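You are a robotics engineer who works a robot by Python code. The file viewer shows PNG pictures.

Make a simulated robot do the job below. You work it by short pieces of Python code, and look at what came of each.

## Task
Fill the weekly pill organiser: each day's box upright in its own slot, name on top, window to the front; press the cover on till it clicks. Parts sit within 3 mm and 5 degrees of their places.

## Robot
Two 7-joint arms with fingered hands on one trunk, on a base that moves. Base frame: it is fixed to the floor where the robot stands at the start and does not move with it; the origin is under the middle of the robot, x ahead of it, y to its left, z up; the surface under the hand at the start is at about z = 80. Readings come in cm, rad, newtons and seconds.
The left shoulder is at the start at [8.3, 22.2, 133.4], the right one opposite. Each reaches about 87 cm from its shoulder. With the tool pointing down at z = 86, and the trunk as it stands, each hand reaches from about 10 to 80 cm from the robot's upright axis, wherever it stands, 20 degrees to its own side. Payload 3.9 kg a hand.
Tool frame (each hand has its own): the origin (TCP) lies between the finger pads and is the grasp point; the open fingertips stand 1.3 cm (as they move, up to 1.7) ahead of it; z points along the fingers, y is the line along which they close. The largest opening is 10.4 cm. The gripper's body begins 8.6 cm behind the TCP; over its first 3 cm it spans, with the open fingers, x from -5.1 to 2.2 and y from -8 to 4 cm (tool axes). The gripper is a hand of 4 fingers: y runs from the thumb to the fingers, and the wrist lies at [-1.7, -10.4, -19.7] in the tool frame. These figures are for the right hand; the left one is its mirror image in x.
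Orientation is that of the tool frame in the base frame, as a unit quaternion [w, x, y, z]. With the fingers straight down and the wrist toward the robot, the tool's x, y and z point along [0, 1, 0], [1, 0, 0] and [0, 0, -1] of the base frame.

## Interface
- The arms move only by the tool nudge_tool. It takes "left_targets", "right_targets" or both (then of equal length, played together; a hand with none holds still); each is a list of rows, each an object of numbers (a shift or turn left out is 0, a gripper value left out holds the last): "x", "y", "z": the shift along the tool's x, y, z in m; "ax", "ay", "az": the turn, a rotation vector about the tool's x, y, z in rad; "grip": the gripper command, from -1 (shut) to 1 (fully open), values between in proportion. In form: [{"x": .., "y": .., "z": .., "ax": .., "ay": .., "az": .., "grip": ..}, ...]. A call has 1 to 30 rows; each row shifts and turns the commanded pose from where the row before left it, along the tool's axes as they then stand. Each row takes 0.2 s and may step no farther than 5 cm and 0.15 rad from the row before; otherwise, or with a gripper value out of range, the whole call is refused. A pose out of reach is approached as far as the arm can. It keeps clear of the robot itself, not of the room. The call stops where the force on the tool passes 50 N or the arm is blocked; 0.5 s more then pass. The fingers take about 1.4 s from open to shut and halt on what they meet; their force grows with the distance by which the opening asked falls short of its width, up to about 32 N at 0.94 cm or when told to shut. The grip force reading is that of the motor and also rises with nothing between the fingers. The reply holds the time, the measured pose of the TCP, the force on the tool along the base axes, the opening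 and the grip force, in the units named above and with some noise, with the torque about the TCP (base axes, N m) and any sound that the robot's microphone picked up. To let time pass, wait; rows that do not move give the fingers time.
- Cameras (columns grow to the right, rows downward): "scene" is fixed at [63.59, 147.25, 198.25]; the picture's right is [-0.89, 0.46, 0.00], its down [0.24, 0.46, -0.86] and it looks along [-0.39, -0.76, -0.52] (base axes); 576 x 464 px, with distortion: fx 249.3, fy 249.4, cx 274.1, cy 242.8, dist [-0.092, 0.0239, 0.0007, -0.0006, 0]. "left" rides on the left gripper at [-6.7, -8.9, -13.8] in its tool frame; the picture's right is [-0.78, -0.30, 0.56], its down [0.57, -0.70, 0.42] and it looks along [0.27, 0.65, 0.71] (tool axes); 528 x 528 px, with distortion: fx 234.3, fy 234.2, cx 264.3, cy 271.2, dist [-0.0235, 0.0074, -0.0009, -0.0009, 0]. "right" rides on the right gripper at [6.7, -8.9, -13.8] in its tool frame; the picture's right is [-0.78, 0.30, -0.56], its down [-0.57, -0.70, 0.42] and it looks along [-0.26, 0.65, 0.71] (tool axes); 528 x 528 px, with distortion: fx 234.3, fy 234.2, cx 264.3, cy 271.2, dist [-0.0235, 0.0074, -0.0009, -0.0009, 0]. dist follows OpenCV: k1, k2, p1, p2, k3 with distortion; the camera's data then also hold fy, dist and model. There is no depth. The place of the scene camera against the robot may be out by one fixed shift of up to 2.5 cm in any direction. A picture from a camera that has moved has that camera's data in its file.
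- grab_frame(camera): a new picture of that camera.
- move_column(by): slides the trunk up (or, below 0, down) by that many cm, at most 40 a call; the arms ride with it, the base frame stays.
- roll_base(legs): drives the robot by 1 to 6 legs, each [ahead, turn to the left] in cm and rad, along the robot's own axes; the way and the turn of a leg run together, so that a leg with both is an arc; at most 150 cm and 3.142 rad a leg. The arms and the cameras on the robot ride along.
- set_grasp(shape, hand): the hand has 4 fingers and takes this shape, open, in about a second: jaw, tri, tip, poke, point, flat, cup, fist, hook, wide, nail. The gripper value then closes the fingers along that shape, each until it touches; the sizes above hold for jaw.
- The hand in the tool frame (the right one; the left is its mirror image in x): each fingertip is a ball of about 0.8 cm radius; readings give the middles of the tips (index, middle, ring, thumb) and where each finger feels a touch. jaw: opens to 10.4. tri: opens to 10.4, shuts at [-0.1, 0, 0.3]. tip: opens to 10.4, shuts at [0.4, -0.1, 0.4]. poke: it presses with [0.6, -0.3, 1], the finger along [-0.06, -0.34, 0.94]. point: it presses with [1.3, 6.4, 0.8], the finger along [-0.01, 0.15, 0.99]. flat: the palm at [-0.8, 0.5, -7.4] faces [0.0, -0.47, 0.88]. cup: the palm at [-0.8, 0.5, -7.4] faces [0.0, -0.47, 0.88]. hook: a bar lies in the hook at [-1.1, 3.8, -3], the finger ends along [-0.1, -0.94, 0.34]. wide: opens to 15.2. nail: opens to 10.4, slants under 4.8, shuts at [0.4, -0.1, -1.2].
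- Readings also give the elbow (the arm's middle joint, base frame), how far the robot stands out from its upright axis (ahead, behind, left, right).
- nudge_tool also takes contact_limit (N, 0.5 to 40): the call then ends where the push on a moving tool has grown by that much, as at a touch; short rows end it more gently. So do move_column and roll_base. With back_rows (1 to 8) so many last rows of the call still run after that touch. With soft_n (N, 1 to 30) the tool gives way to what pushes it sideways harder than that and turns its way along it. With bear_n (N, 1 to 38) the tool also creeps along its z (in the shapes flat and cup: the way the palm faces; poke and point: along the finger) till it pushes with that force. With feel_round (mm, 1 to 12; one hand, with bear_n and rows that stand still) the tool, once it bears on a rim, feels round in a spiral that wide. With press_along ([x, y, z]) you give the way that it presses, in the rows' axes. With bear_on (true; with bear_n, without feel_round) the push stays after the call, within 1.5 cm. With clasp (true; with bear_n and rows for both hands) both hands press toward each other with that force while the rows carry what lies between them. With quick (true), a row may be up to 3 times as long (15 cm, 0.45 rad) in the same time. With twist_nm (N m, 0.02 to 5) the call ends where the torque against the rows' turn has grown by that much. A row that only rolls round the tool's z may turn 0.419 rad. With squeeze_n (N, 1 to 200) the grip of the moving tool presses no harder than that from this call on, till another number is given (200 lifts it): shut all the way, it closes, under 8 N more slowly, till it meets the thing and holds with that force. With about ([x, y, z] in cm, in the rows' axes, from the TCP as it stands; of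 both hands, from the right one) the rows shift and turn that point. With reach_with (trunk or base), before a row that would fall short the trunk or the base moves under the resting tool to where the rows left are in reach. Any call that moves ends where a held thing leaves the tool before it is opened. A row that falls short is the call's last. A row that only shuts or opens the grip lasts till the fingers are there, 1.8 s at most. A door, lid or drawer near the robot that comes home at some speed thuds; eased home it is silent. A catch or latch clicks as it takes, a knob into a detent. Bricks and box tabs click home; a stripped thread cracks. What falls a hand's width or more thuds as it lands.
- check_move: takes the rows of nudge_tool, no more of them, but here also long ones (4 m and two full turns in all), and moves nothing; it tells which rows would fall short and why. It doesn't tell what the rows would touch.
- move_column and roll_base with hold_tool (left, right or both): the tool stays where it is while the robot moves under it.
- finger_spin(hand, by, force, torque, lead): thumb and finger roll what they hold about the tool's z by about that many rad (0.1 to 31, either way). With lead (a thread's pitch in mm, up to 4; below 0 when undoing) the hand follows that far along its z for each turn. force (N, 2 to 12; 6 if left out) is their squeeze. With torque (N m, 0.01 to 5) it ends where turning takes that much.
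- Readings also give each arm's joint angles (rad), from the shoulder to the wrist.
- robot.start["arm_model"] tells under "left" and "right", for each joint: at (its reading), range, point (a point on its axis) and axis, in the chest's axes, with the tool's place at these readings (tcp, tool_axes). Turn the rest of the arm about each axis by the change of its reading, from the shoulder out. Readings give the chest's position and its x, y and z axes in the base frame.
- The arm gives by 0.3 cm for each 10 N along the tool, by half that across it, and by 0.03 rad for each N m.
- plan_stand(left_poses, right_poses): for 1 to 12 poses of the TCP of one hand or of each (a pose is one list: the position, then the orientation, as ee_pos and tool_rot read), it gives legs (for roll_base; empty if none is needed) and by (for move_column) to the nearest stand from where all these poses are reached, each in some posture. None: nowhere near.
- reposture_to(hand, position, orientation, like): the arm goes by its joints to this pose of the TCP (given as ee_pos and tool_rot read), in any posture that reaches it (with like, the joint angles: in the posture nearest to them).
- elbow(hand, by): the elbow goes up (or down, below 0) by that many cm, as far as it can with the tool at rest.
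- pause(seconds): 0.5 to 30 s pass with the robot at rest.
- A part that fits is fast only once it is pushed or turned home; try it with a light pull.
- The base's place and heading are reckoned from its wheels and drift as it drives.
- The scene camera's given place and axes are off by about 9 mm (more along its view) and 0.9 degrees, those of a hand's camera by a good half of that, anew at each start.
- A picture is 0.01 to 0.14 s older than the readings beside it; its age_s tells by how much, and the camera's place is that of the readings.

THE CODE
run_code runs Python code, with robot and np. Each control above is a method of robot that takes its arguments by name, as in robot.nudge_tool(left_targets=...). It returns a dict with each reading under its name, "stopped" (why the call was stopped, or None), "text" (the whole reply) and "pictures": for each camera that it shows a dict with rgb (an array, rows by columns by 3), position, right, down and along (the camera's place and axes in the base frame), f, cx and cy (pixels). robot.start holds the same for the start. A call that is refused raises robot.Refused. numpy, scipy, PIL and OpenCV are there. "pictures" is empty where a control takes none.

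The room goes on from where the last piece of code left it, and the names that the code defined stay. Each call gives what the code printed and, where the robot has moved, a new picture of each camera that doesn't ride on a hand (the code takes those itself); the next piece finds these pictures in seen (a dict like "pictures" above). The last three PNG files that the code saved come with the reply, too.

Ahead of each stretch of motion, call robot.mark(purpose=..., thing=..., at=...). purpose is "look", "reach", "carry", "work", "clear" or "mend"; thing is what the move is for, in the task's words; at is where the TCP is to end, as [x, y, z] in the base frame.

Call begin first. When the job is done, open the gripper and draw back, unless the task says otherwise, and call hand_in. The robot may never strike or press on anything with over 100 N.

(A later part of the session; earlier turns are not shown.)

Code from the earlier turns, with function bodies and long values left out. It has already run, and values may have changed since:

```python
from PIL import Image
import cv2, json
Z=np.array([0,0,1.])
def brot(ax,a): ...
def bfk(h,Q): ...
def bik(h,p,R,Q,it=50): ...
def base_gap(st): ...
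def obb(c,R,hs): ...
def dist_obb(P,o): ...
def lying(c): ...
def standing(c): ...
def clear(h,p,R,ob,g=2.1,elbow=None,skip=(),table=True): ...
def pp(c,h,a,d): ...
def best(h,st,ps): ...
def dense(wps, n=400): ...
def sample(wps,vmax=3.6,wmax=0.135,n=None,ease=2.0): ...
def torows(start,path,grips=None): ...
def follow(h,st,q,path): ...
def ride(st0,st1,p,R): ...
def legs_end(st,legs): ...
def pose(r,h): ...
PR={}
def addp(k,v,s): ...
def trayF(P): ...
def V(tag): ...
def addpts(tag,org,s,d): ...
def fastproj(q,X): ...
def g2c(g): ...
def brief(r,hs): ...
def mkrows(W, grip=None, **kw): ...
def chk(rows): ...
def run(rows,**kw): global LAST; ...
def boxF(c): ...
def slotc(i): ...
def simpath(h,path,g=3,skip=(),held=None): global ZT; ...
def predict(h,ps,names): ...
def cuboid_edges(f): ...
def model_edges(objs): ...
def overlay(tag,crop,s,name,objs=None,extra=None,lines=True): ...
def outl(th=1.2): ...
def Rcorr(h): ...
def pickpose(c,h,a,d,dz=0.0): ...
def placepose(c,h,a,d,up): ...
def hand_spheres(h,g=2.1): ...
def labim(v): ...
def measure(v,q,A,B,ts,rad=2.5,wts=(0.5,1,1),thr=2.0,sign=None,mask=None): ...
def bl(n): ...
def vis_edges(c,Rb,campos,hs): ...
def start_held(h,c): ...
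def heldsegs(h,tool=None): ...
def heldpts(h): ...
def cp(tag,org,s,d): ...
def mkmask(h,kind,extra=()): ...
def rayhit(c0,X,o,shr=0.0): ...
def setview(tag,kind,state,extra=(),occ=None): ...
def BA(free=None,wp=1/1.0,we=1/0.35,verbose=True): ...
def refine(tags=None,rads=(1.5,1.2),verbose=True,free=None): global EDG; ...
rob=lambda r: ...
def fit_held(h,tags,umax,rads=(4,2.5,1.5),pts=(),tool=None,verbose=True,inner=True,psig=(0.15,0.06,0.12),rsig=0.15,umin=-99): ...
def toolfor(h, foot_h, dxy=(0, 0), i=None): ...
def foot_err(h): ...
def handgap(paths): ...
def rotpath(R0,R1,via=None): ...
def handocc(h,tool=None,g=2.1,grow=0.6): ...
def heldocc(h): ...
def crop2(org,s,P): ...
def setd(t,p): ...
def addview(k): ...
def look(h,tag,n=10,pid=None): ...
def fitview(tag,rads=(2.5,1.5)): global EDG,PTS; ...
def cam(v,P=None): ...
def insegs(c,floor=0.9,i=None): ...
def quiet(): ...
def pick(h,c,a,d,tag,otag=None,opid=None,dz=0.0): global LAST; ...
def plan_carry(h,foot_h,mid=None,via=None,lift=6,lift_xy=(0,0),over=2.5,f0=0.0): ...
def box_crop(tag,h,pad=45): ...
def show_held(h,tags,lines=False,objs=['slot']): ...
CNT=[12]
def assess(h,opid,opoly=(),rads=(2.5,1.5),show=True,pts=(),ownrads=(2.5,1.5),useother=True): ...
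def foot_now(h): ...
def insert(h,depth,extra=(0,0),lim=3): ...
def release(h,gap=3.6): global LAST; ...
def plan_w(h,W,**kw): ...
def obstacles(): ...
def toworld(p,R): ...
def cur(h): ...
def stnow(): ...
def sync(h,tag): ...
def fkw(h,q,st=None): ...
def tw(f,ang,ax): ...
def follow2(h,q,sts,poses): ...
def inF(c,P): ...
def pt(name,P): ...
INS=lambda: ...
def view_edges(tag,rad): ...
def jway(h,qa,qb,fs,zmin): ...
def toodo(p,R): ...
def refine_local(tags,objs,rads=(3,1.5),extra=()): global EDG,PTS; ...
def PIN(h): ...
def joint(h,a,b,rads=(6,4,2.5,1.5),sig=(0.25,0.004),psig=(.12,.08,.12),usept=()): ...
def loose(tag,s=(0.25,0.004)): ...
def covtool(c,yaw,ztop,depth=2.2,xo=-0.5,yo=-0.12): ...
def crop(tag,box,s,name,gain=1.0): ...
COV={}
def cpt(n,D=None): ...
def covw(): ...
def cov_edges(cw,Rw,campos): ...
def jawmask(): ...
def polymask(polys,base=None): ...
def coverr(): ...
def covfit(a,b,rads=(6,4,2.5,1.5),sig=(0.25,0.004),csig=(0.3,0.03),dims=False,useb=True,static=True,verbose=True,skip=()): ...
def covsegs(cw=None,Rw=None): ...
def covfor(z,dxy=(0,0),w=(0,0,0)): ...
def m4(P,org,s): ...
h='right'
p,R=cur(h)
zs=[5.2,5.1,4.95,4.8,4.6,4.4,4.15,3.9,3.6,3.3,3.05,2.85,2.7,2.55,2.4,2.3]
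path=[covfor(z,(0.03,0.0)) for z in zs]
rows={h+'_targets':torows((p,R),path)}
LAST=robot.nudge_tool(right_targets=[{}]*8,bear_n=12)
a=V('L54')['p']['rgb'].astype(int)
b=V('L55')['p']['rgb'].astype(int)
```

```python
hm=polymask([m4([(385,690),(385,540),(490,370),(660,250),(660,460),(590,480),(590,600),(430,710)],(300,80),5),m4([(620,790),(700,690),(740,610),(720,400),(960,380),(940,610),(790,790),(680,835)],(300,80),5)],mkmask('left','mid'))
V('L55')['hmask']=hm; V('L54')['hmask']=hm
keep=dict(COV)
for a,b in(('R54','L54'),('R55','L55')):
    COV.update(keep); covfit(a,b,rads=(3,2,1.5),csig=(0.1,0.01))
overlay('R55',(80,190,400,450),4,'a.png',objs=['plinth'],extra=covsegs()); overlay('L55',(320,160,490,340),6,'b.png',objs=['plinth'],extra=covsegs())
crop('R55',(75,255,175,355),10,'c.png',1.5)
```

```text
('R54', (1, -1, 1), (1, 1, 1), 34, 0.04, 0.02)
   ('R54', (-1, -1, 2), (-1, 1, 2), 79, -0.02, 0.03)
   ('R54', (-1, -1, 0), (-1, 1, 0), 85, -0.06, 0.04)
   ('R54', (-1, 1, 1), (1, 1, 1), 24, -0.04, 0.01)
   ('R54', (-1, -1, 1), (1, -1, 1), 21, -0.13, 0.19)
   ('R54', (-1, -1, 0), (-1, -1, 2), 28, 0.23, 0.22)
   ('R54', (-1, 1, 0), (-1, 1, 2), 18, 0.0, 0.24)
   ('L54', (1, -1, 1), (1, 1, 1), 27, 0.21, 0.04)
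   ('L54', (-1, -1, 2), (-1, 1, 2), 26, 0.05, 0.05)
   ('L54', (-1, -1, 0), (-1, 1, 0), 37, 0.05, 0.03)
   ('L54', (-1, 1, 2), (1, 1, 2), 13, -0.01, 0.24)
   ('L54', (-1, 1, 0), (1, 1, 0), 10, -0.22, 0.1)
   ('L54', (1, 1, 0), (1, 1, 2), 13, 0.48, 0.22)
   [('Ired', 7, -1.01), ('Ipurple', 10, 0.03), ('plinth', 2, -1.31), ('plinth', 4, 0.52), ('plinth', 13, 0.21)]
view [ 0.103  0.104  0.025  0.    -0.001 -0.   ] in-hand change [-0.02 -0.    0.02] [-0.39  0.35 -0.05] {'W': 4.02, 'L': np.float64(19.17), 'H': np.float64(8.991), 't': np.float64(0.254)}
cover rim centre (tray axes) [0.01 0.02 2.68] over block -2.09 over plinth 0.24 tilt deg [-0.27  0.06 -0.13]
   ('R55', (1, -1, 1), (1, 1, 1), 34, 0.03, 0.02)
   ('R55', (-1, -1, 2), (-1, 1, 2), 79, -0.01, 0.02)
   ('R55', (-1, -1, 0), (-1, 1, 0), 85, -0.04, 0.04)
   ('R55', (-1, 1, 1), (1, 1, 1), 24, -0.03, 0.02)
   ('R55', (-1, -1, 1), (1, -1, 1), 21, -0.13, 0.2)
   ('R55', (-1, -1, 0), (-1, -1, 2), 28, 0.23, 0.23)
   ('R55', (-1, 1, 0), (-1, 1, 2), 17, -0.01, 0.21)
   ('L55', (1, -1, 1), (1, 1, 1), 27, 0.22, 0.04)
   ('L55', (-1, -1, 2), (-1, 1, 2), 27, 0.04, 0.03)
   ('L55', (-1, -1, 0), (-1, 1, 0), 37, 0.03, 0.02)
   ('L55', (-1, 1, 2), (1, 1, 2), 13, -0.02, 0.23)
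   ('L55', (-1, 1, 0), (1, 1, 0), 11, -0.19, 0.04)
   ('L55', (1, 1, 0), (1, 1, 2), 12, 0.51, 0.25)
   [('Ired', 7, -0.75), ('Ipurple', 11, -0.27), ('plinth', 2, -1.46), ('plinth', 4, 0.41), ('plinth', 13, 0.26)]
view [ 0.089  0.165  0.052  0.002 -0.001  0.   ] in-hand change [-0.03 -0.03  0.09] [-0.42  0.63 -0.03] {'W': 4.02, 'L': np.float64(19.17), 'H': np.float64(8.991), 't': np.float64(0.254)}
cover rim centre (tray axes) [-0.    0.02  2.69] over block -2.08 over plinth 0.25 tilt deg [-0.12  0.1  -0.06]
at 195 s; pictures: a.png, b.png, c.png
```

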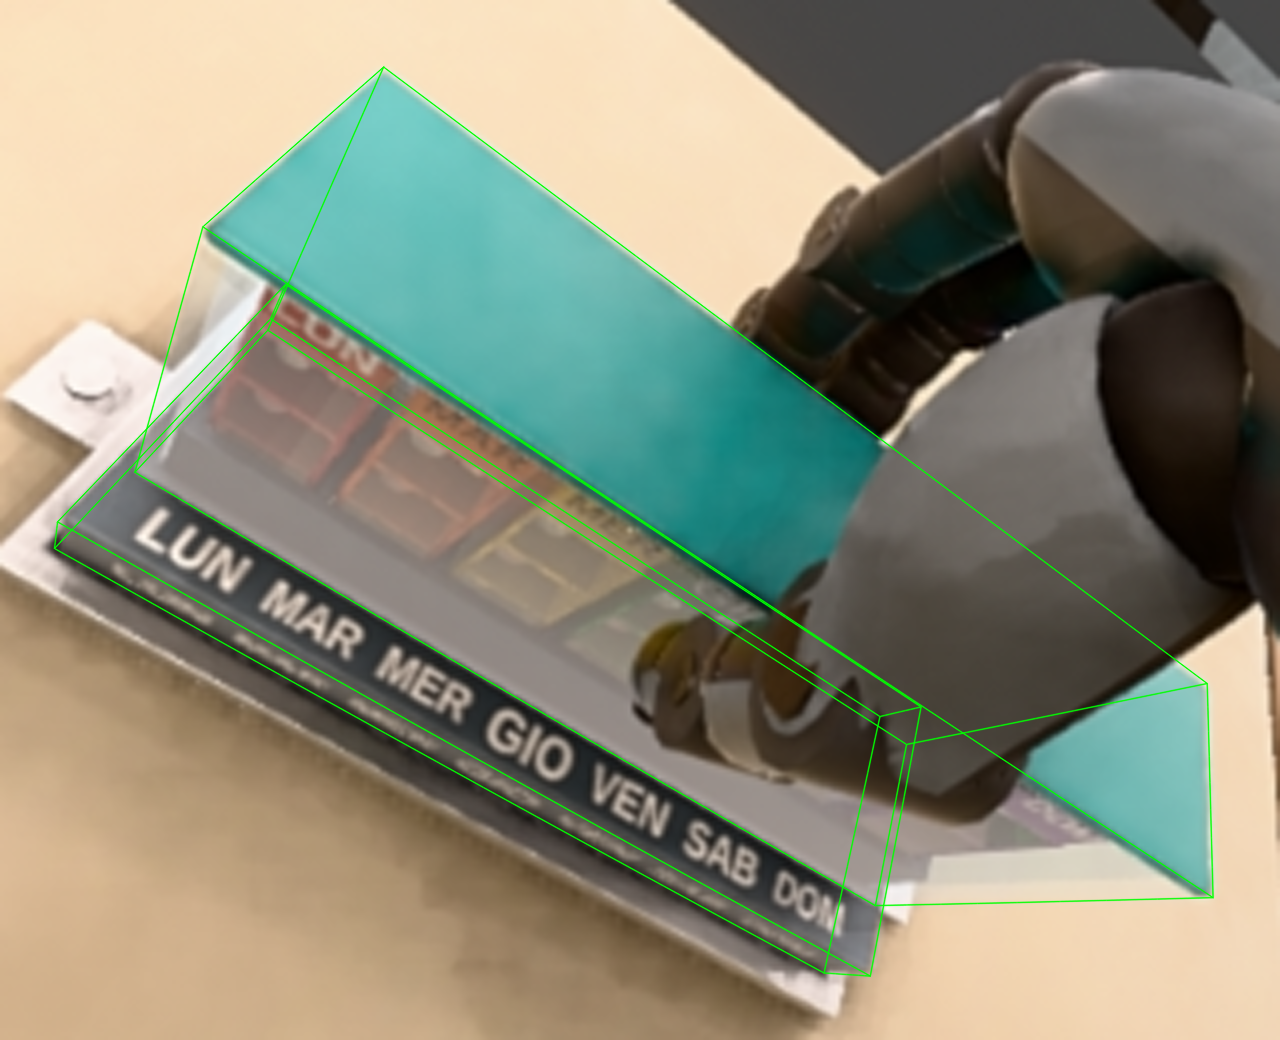

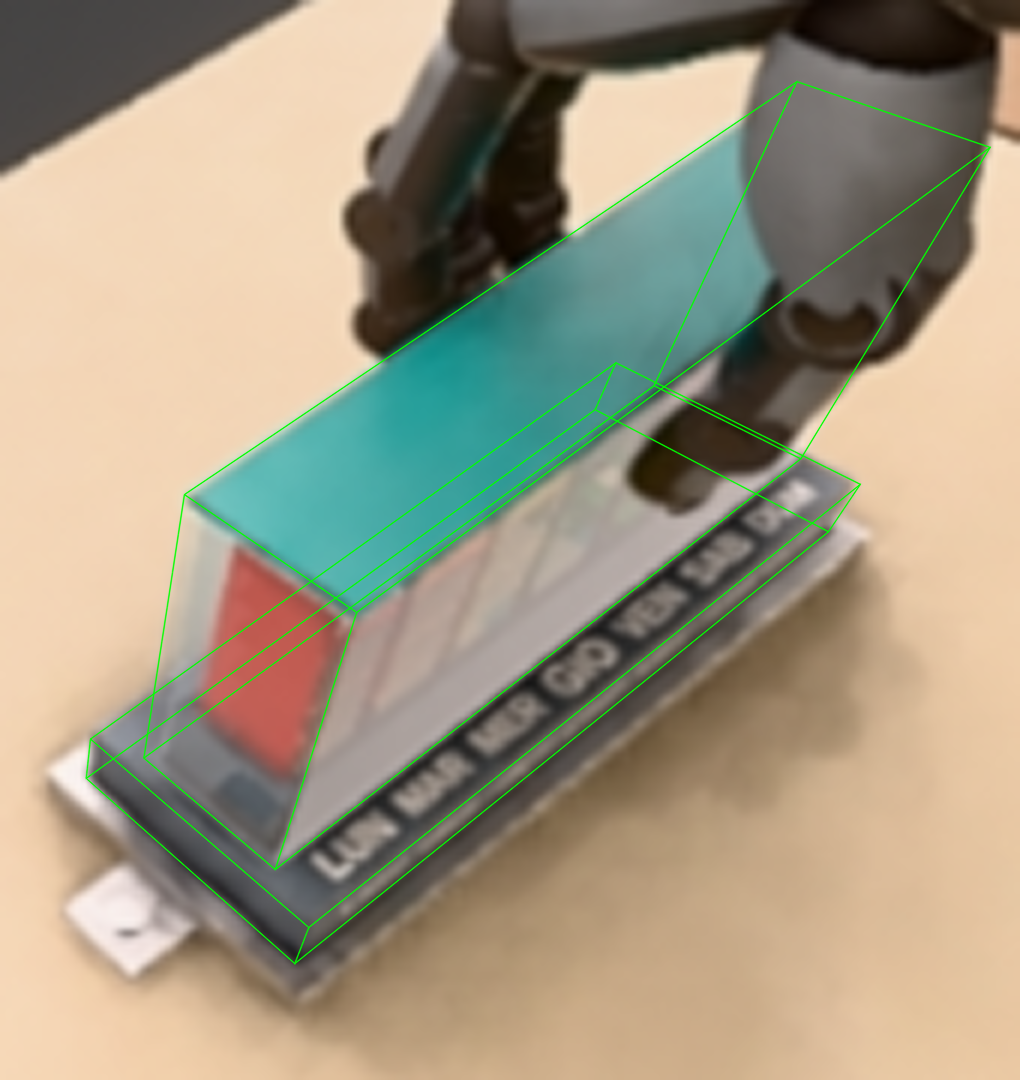

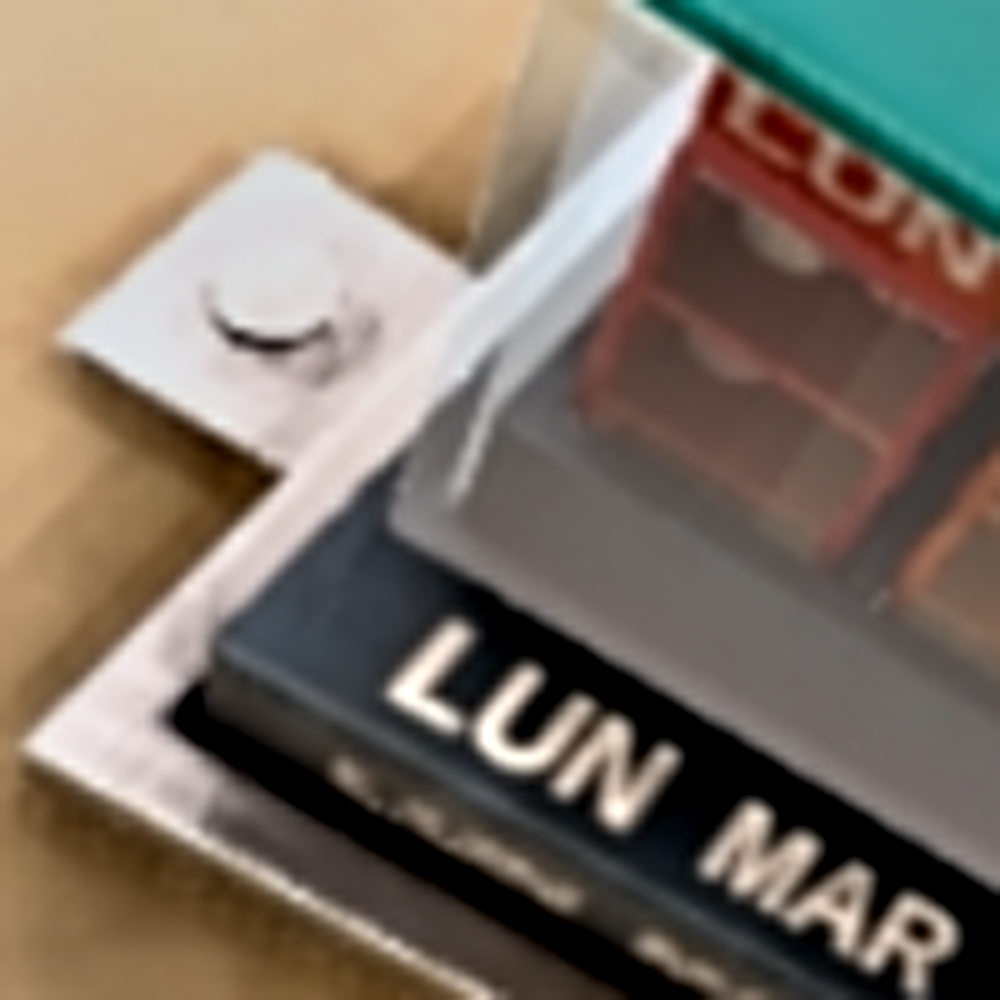

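```python
robot.mark(purpose='work',thing='cover (press home)',at=(cur('right')[0]-Z*0.25).round(1).tolist())
LAST=robot.nudge_tool(right_targets=[{'z':0.0008}]*12,contact_limit=16,squeeze_n=28); brief(LAST,['right']); print(LAST['right_fingertips'],LAST['right_ft_torque'])
look('right','R56'); look('left','L56',pid='L37'); CNT[0]=56
for i in range(6): PR[f'vR56_{i}']=PR[f'vR55_{i}']
V('L56')['hmask']=hm
covfit('R56','L56',rads=(5,3,2,1.5),csig=(0.3,0.02))
a=V('L55')['p']['rgb'].astype(int); b=V('L56')['p']['rgb'].astype(int)
Image.fromarray(cv2.resize(np.concatenate([a[230:330,325:405],b[230:330,325:405]],1).astype(np.uint8),None,fx=8,fy=8,interpolation=cv2.INTER_CUBIC)).save('a.png')
overlay('R56',(80,190,400,450),4,'b.png',objs=['plinth'],extra=covsegs(),lines=False)
```

```text
t 197.7 stopped: None
  right pos [71.28, -22.9, 89.78] F [-3.2, -3.4, 22.9] gap 3.17 gf 28.1 tips [0.94, 2.28, 0.38] [0.0, -2.77, 0.35] q [0.88, 0.33, -1.08, 1.14, 0.39, -0.96, 1.02] elb [29.59, -38.96, 113.69]
  > right_touch: [[0.91, 1.83, 0.45], [-1.07, 1.74, 0.3], [-3.16, 1.68, 0.0], [-0.1, -2.34, 0.28]]
  > right joints allow a turn about the tool's z of: [0.873, -1.047]
[[0.94, 2.28, 0.38], [-1.13, 2.3, 0.28], [-3.02, 2.23, -0.03], [0.0, -2.77, 0.35]] [-0.04, 0.27, -0.12]
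   ('R56', (1, -1, 1), (1, 1, 1), 34, 0.03, 0.03)
   ('R56', (-1, -1, 2), (-1, 1, 2), 80, 0.01, 0.02)
   ('R56', (-1, -1, 0), (-1, 1, 0), 86, -0.05, 0.07)
   ('R56', (-1, 1, 1), (1, 1, 1), 23, -0.03, 0.01)
   ('R56', (-1, -1, 1), (1, -1, 1), 21, 0.04, 0.16)
   ('R56', (-1, -1, 0), (-1, -1, 2), 28, 0.12, 0.24)
   ('R56', (-1, 1, 0), (-1, 1, 2), 17, 0.01, 0.24)
   ('L56', (1, -1, 1), (1, 1, 1), 26, 0.14, 0.1)
   ('L56', (-1, -1, 2), (-1, 1, 2), 27, 0.22, 0.03)
   ('L56', (-1, -1, 0), (-1, 1, 0), 36, 0.2, 0.05)
   ('L56', (-1, 1, 2), (1, 1, 2), 13, -0.05, 0.28)
   ('L56', (-1, 1, 0), (1, 1, 0), 10, 0.03, 0.08)
   ('L56', (1, 1, 0), (1, 1, 2), 11, 0.73, 0.21)
   [('Ired', 7, -1.17), ('plinth', 3, 1.55), ('plinth', 6, -0.03), ('plinth', 13, 0.36)]
view [-0.045  0.124  0.101  0.001  0.001 -0.   ] in-hand change [ 0.01 -0.02  0.08] [-0.16  0.3  -0.02] {'W': 4.02, 'L': np.float64(19.17), 'H': np.float64(8.991), 't': np.float64(0.254)}
cover rim centre (tray axes) [-0.19 -0.02  2.73] over block -2.03 over plinth 0.29 tilt deg [-0.21  0.23 -0.16]
at 198 s; pictures: scene, a.png, b.png
```

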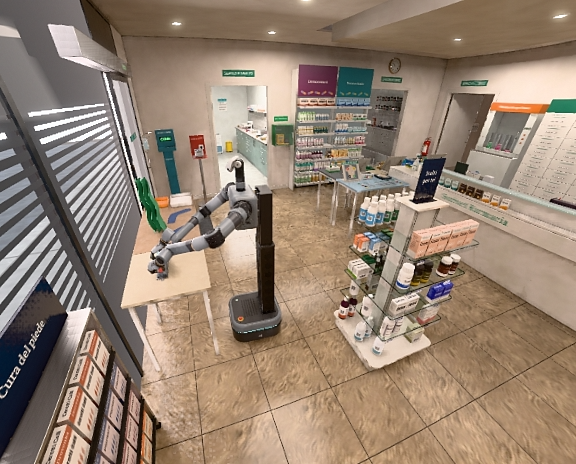

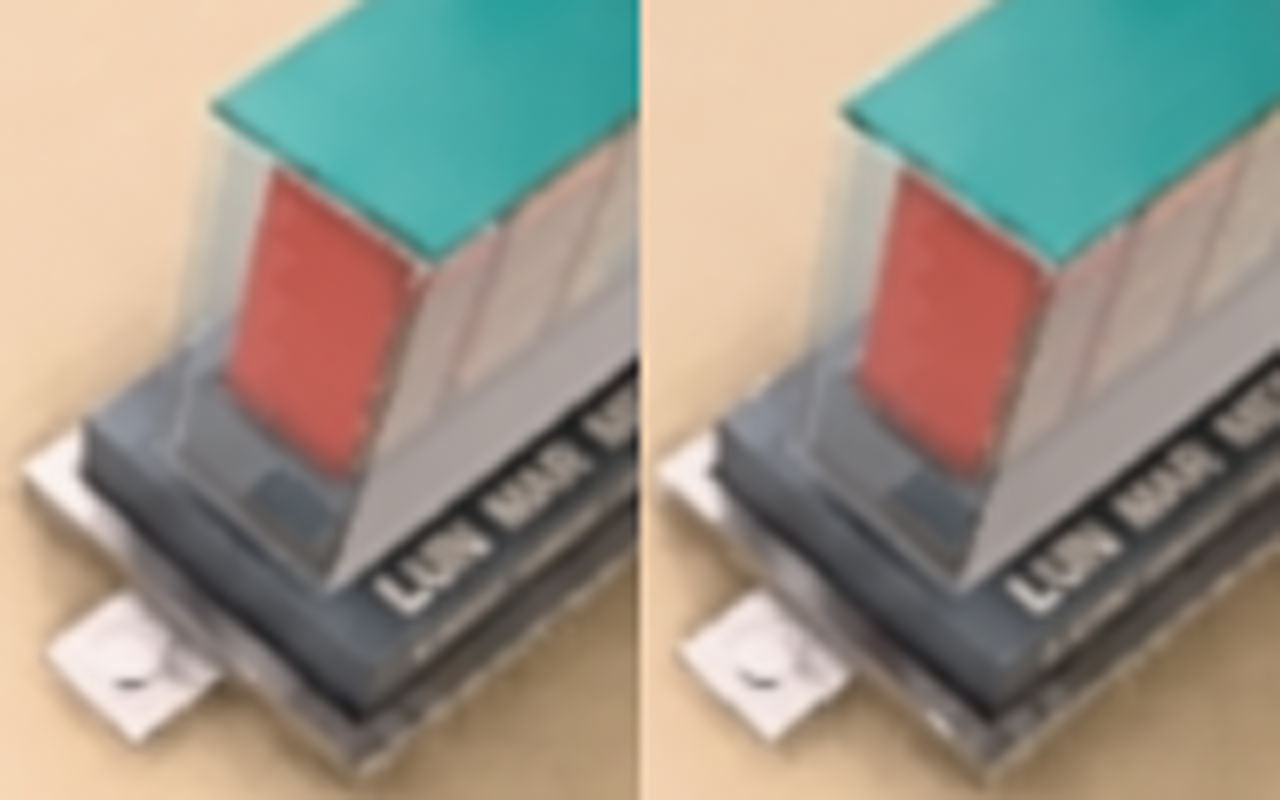

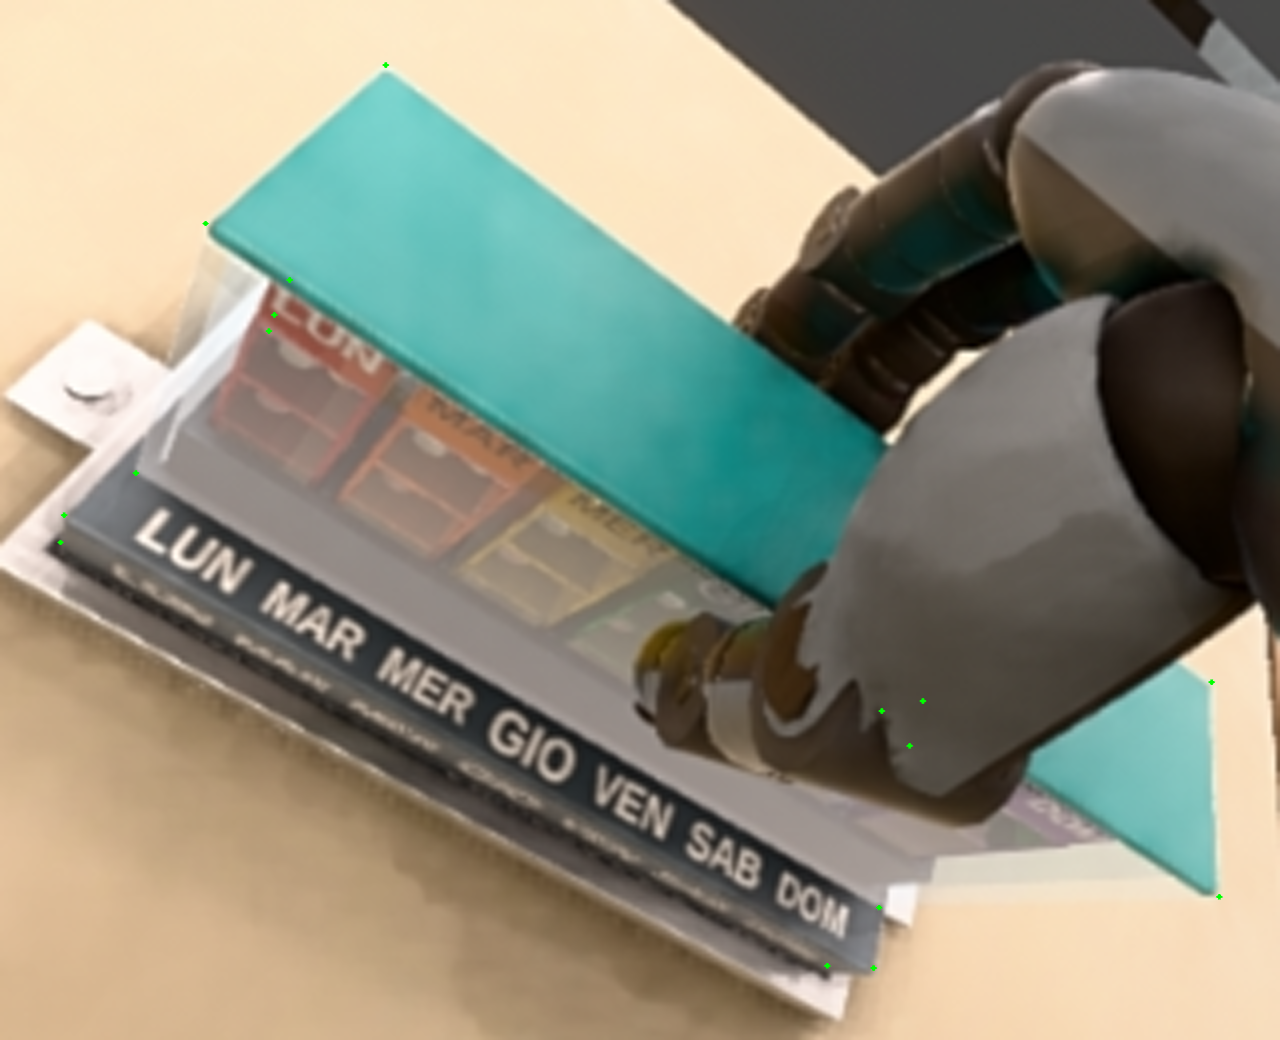

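```python
robot.mark(purpose='work',thing='cover (light pull to check it holds)',at=(cur('right')[0]+Z*0.2).round(1).tolist())
LAST=robot.nudge_tool(right_targets=[{'z':-0.002}]*4+[{'z':-0.001}]+[{}]*2); brief(LAST,['right'])
LAST=robot.nudge_tool(right_targets=[{'z':-0.0005}]*10,contact_limit=3.5); brief(LAST,['right']); print(LAST['right_fingertips'],LAST['right_ft_torque'])
look('right','R57'); look('left','L57',pid='L37'); CNT[0]=57
for i in range(6): PR[f'vR57_{i}']=PR[f'vR55_{i}']
V('L57')['hmask']=hm
covfit('R57','L57',rads=(5,3,2,1.5),csig=(0.3,0.02),verbose=False)
a=V('L54')['p']['rgb'].astype(int); b=V('L57')['p']['rgb'].astype(int)
Image.fromarray(cv2.resize(np.concatenate([a[230:330,325:405],b[230:330,325:405]],1).astype(np.uint8),None,fx=8,fy=8,interpolation=cv2.INTER_CUBIC)).save('a.png')
overlay('R57',(80,190,400,450),4,'b.png',objs=['plinth'],extra=covsegs(),lines=False)
```

```text
t 199.2 stopped: None
  right pos [71.2, -23.0, 89.83] F [-2.0, -2.2, 11.0] gap 3.11 gf 28.2 tips [0.94, 2.28, 0.38] [0.0, -2.77, 0.35] q [0.88, 0.33, -1.07, 1.16, 0.4, -0.98, 1.02] elb [29.75, -39.16, 113.64]
  > left_mean force: [-0.18, -0.4, 0.38]
  > right_mean force: [-1.47, -2.09, 11.3]
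  > right_touch: [[0.79, 1.81, 0.42], [-1.14, 1.81, 0.24], [-3.1, 1.73, -0.01], [-0.01, -2.33, 0.3]]
  > right joints allow a turn about the tool's z of: [1.047, -1.222]
t 201.5 stopped: None
  right pos [71.18, -23.01, 89.87] F [0.1, 1.2, 2.6] gap 3.09 gf 27.8 tips [0.94, 2.28, 0.38] [0.0, -2.77, 0.35] q [0.88, 0.34, -1.07, 1.17, 0.4, -0.98, 1.02] elb [29.59, -39.15, 113.99]
  > right_touch: [[0.85, 1.83, 0.38], [-1.11, 1.75, 0.3], [-3.06, 1.73, 0.1], [-0.08, -2.24, 0.3]]
  > right joints allow a turn about the tool's z of: [1.047, -1.222]
[[0.94, 2.28, 0.38], [-1.13, 2.3, 0.28], [-3.13, 2.27, 0.05], [0.0, -2.77, 0.35]] [0.05, 0.08, 0.02]
view [ 0.127  0.242 -0.141  0.001  0.001  0.001] in-hand change [ 0.01  0.01 -0.08] [ 0.1  -0.48  0.04] {'W': 4.02, 'L': np.float64(19.17), 'H': np.float64(8.991), 't': np.float64(0.254)}
cover rim centre (tray axes) [-0.03  0.05  2.55] over block -2.22 over plinth 0.11 tilt deg [-0.16  0.23 -0.05]
at 202 s; pictures: scene, a.png, b.png
```

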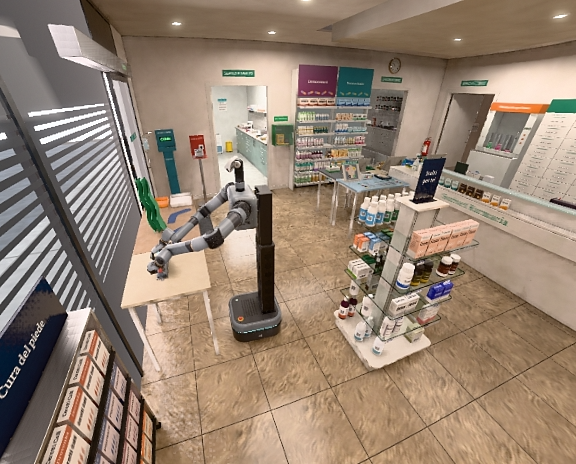

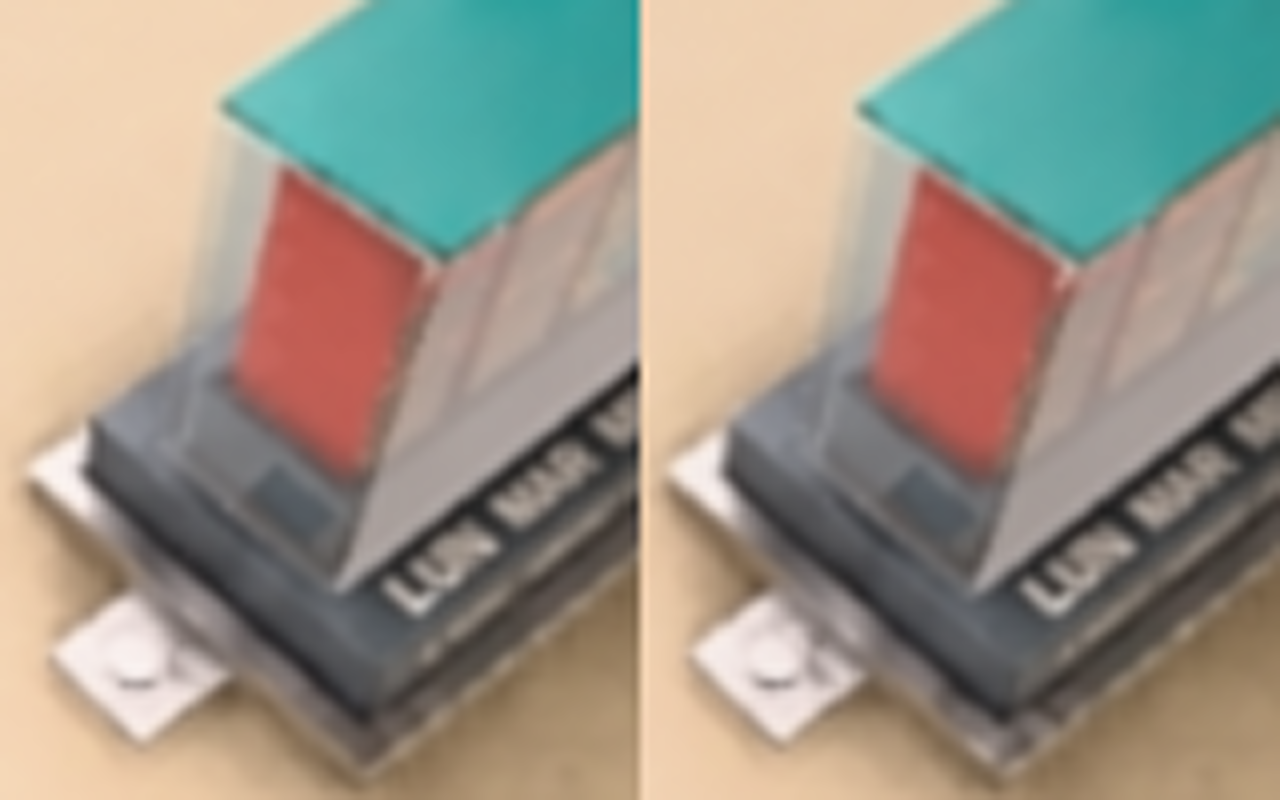

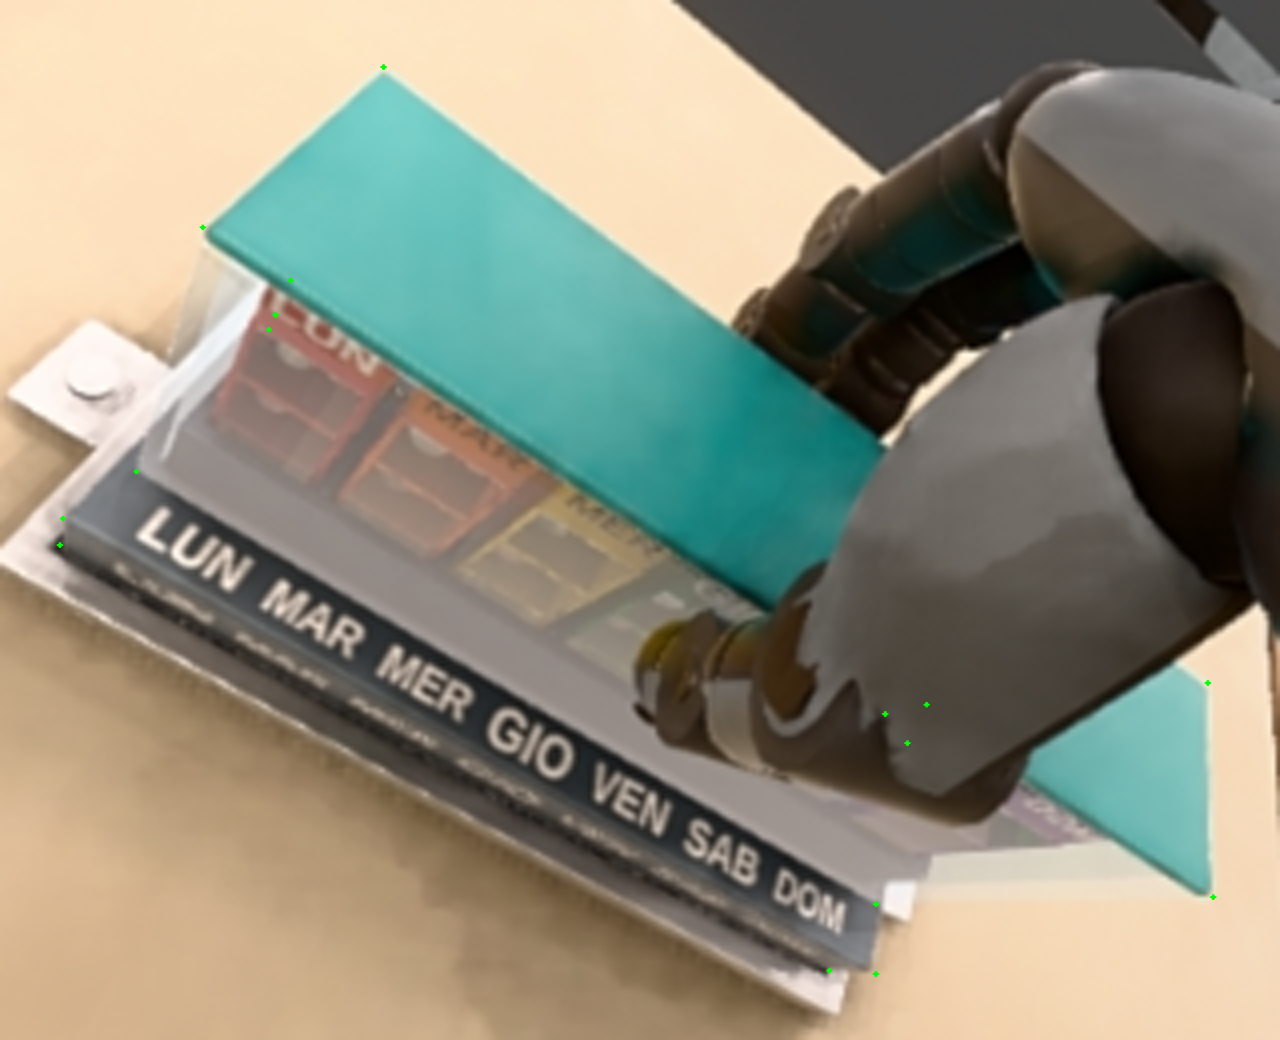

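```python
LAST=robot.nudge_tool(right_targets=[{'z':-0.0008}]*5+[{}]*3); brief(LAST,['right']); print(LAST['right_fingertips'],LAST['right_ft_torque'])
look('right','R58'); look('left','L58',pid='L37'); CNT[0]=58
for i in range(6): PR[f'vR58_{i}']=PR[f'vR55_{i}']
V('L58')['hmask']=hm
covfit('R58','L58',rads=(5,3,2,1.5),csig=(0.3,0.02),verbose=False)
a=V('L54')['p']['rgb'].astype(int); b=V('L58')['p']['rgb'].astype(int)
Image.fromarray(cv2.resize(np.concatenate([a[230:330,325:405],b[230:330,325:405]],1).astype(np.uint8),None,fx=8,fy=8,interpolation=cv2.INTER_CUBIC)).save('a.png')
overlay('R58',(80,190,400,450),4,'b.png',objs=['plinth'],extra=covsegs(),lines=False)
```

```text
t 203.2 stopped: None
  right pos [71.29, -22.97, 90.04] F [-0.1, 1.1, -2.3] gap 3.05 gf 28.1 tips [0.94, 2.28, 0.38] [0.0, -2.77, 0.35] q [0.88, 0.34, -1.07, 1.17, 0.4, -0.99, 1.02] elb [29.75, -39.14, 113.83]
  > left_mean force: [0.16, -0.19, 0.26]
  > right_mean force: [0.0, 0.93, -1.52]
  > right_touch: [[0.87, 1.79, 0.42], [-1.13, 1.76, 0.31], [-3.13, 1.7, 0.13], [-0.05, -2.23, 0.24]]
  > right joints allow a turn about the tool's z of: [1.047, -1.222]
[[0.94, 2.28, 0.38], [-1.13, 2.3, 0.28], [-3.13, 2.27, 0.05], [0.0, -2.77, 0.35]] [0.06, 0.09, -0.03]
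view [-0.104  0.08   0.138  0.005  0.001  0.   ] in-hand change [-0.    0.   -0.03] [ 0.03 -0.17  0.  ] {'W': 4.02, 'L': np.float64(19.17), 'H': np.float64(8.991), 't': np.float64(0.254)}
cover rim centre (tray axes) [-0.21 -0.08  2.84] over block -1.92 over plinth 0.4 tilt deg [-0.    0.18 -0.07]
at 203 s; pictures: scene, a.png, b.png
```

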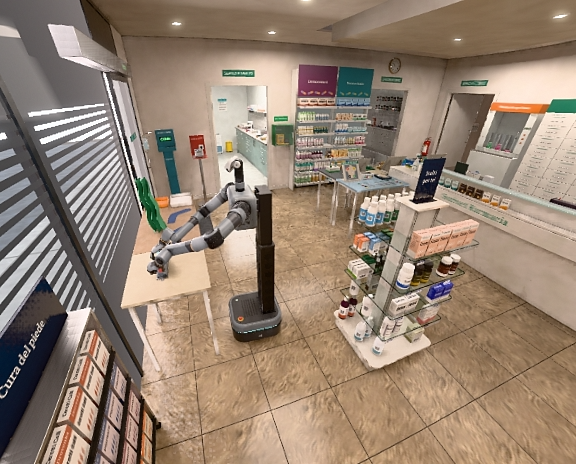

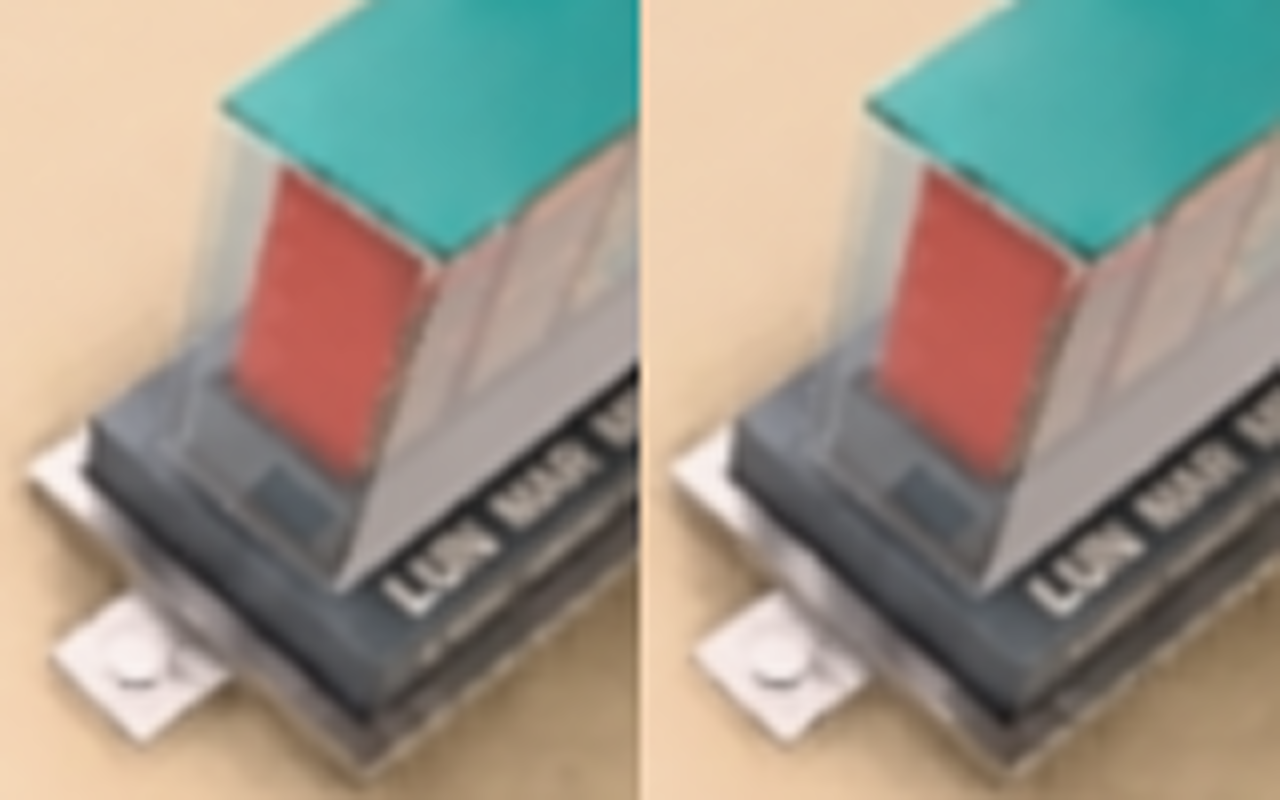

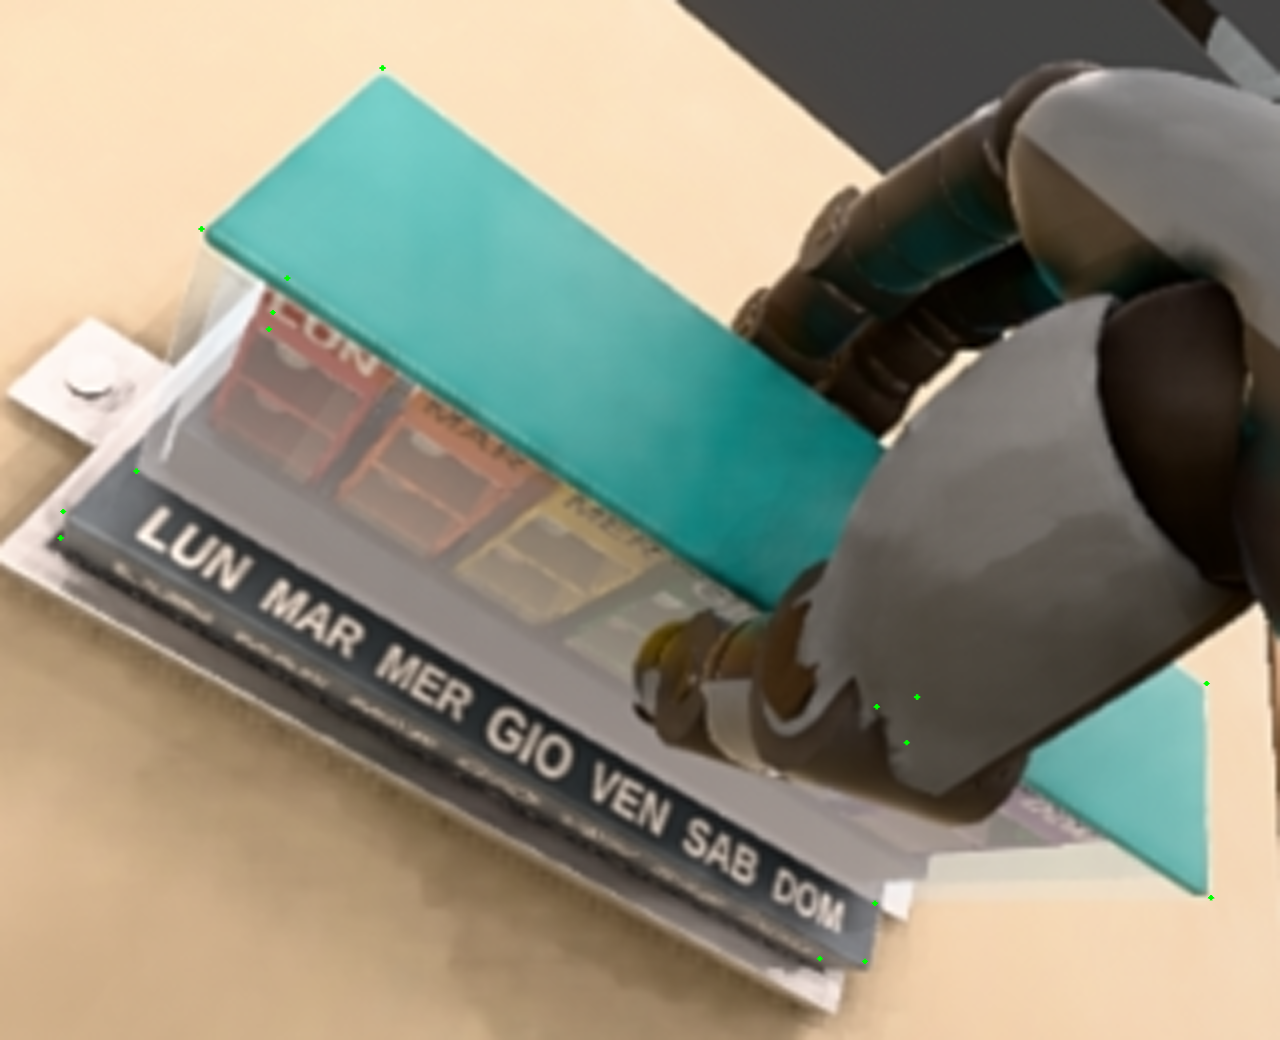

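```python
LAST=robot.nudge_tool(right_targets=[{'z':-0.0008}]*3+[{}]*3); brief(LAST,['right']); print(LAST['right_fingertips'],LAST['right_ft_torque'])
look('right','R59',4); look('left','L59',4,pid='L37'); CNT[0]=59
a=V('L54')['p']['rgb'].astype(int); b=V('L59')['p']['rgb'].astype(int)
Image.fromarray(cv2.resize(np.concatenate([a[230:330,325:405],b[230:330,325:405]],1).astype(np.uint8),None,fx=8,fy=8,interpolation=cv2.INTER_CUBIC)).save('a.png')
a=V('R54')['p']['rgb'].astype(int); b=V('R59')['p']['rgb'].astype(int)
Image.fromarray(cv2.resize(np.concatenate([a[380:450,260:340],b[380:450,260:340]],1).astype(np.uint8),None,fx=8,fy=8,interpolation=cv2.INTER_CUBIC)).save('b.png')
```

```text
t 204.5 stopped: None
  right pos [71.16, -22.95, 90.21] F [-1.2, -0.5, -4.5] gap 3.05 gf 27.7 tips [0.94, 2.28, 0.38] [0.0, -2.77, 0.35] q [0.88, 0.34, -1.07, 1.18, 0.4, -0.99, 1.01] elb [29.71, -39.64, 113.54]
  > left_mean force: [0.29, -0.06, 0.26]
  > right_mean force: [-1.02, 0.06, -4.1]
  > right_touch: [[0.93, 1.82, 0.37], [-1.08, 1.82, 0.23], [-3.14, 1.72, 0.05], [-0.16, -2.23, 0.29]]
  > right joints allow a turn about the tool's z of: [1.047, -1.222]
[[0.94, 2.28, 0.38], [-1.13, 2.3, 0.28], [-3.13, 2.27, 0.05], [0.0, -2.77, 0.35]] [0.07, 0.12, -0.03]
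at 205 s; pictures: scene, a.png, b.png
```

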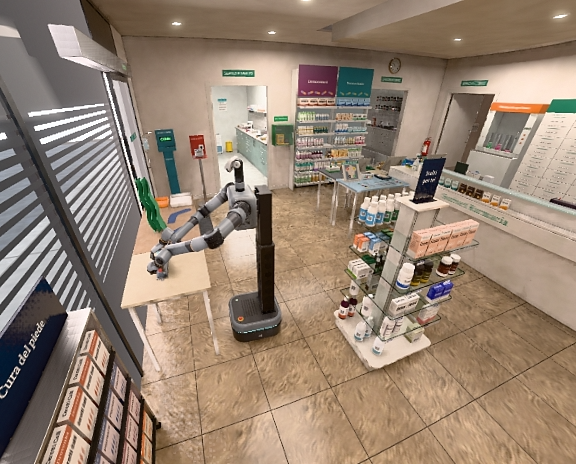

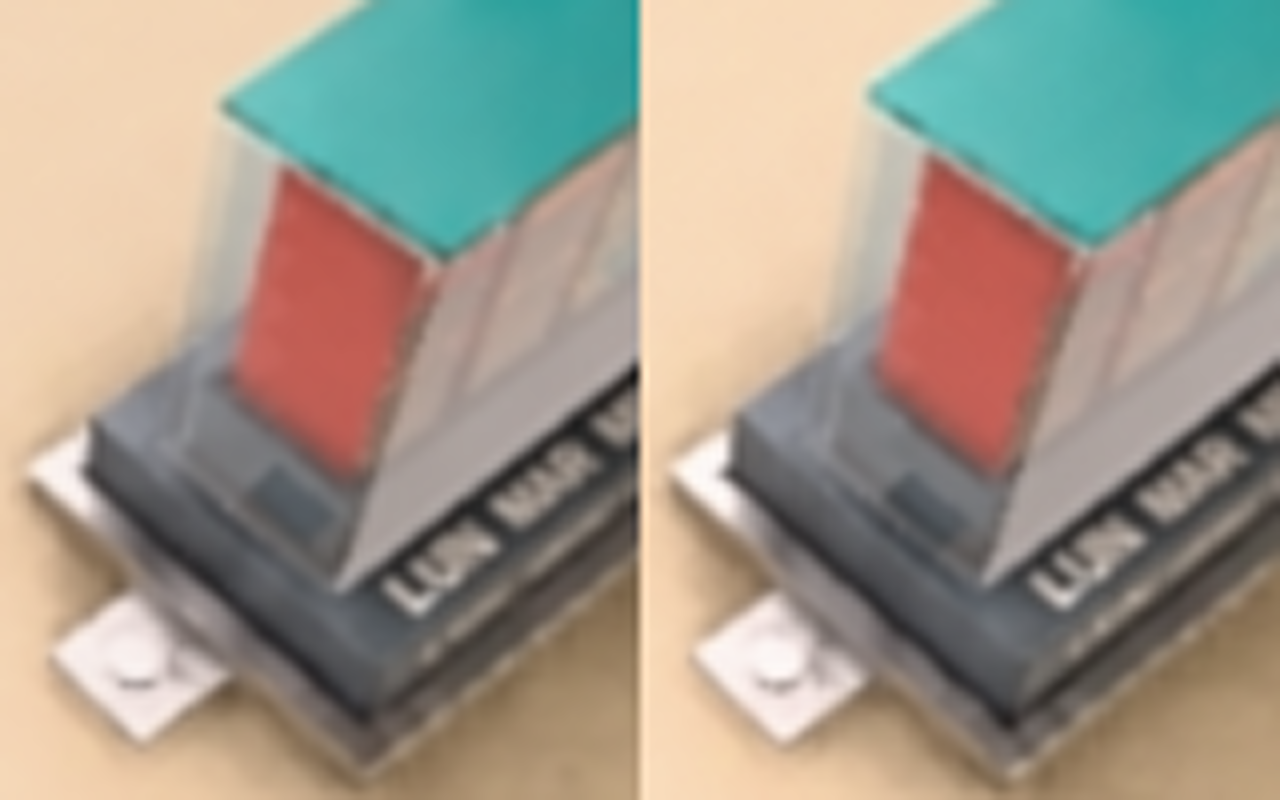

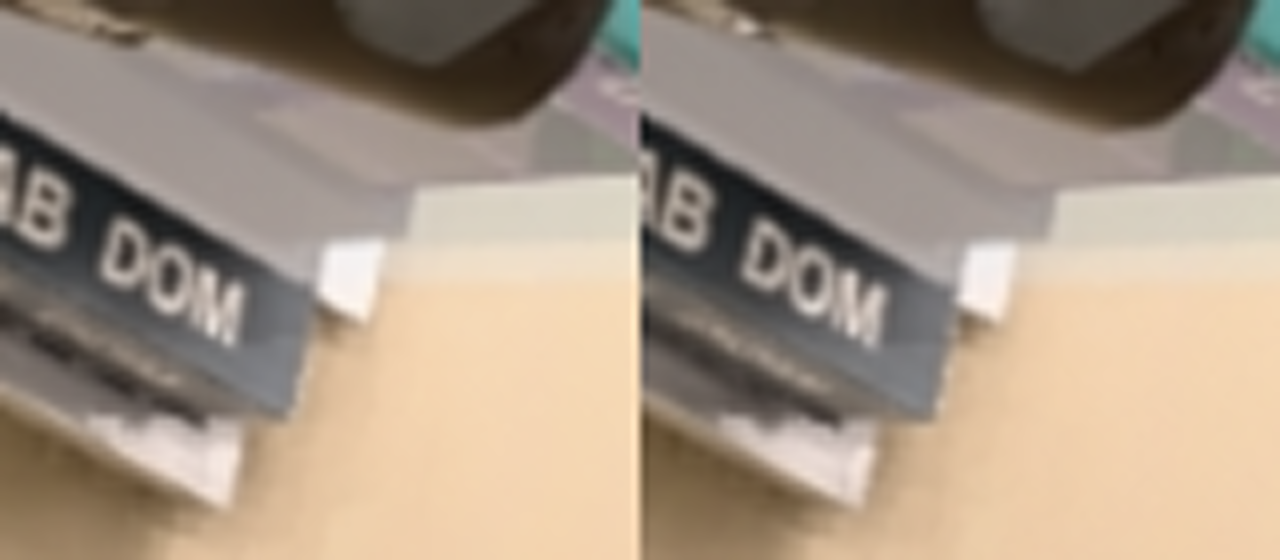

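```python
robot.mark(purpose='work',thing='organiser (set back down in its holder)',at=(cur('right')[0]-Z*0.3).round(1).tolist())
LAST=robot.nudge_tool(right_targets=[{'z':0.0013}]*5+[{}]*2); brief(LAST,['right'])
look('right','R60',4); look('left','L60',4,pid='L37'); CNT[0]=60
a=V('L54')['p']['rgb'].astype(int); b=V('L60')['p']['rgb'].astype(int)
Image.fromarray(cv2.resize(np.concatenate([a[230:330,325:405],b[230:330,325:405]],1).astype(np.uint8),None,fx=8,fy=8,interpolation=cv2.INTER_CUBIC)).save('a.png')
a=V('R54')['p']['rgb'].astype(int); b=V('R60')['p']['rgb'].astype(int)
Image.fromarray(cv2.resize(np.concatenate([a[380:450,260:340],b[380:450,260:340]],1).astype(np.uint8),None,fx=8,fy=8,interpolation=cv2.INTER_CUBIC)).save('b.png')
a=V('L50')['p']['rgb'].astype(int); b=V('L60')['p']['rgb'].astype(int)
Image.fromarray(cv2.resize(np.concatenate([a[215:335,322:475],b[215:335,322:475]],0).astype(np.uint8),None,fx=5,fy=5,interpolation=cv2.INTER_CUBIC)).save('c.png')
```

```text
t 206.0 stopped: None
  right pos [71.23, -22.87, 89.84] F [-2.0, -0.6, 2.7] gap 3.04 gf 28.0 tips [0.94, 2.28, 0.38] [-0.14, -2.82, 0.27] q [0.88, 0.34, -1.07, 1.16, 0.4, -0.98, 1.02] elb [29.62, -39.23, 113.72]
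  > left_mean force: [0.62, 0.32, 0.0]
  > right_mean force: [-2.06, -0.13, 2.5]
  > right_touch: [[0.95, 1.78, 0.43], [-1.04, 1.81, 0.27], [-3.02, 1.66, 0.01], [-0.15, -2.19, 0.3]]
  > right joints allow a turn about the tool's z of: [1.047, -1.222]
at 206 s; pictures: scene, a.png, b.png, c.png
```

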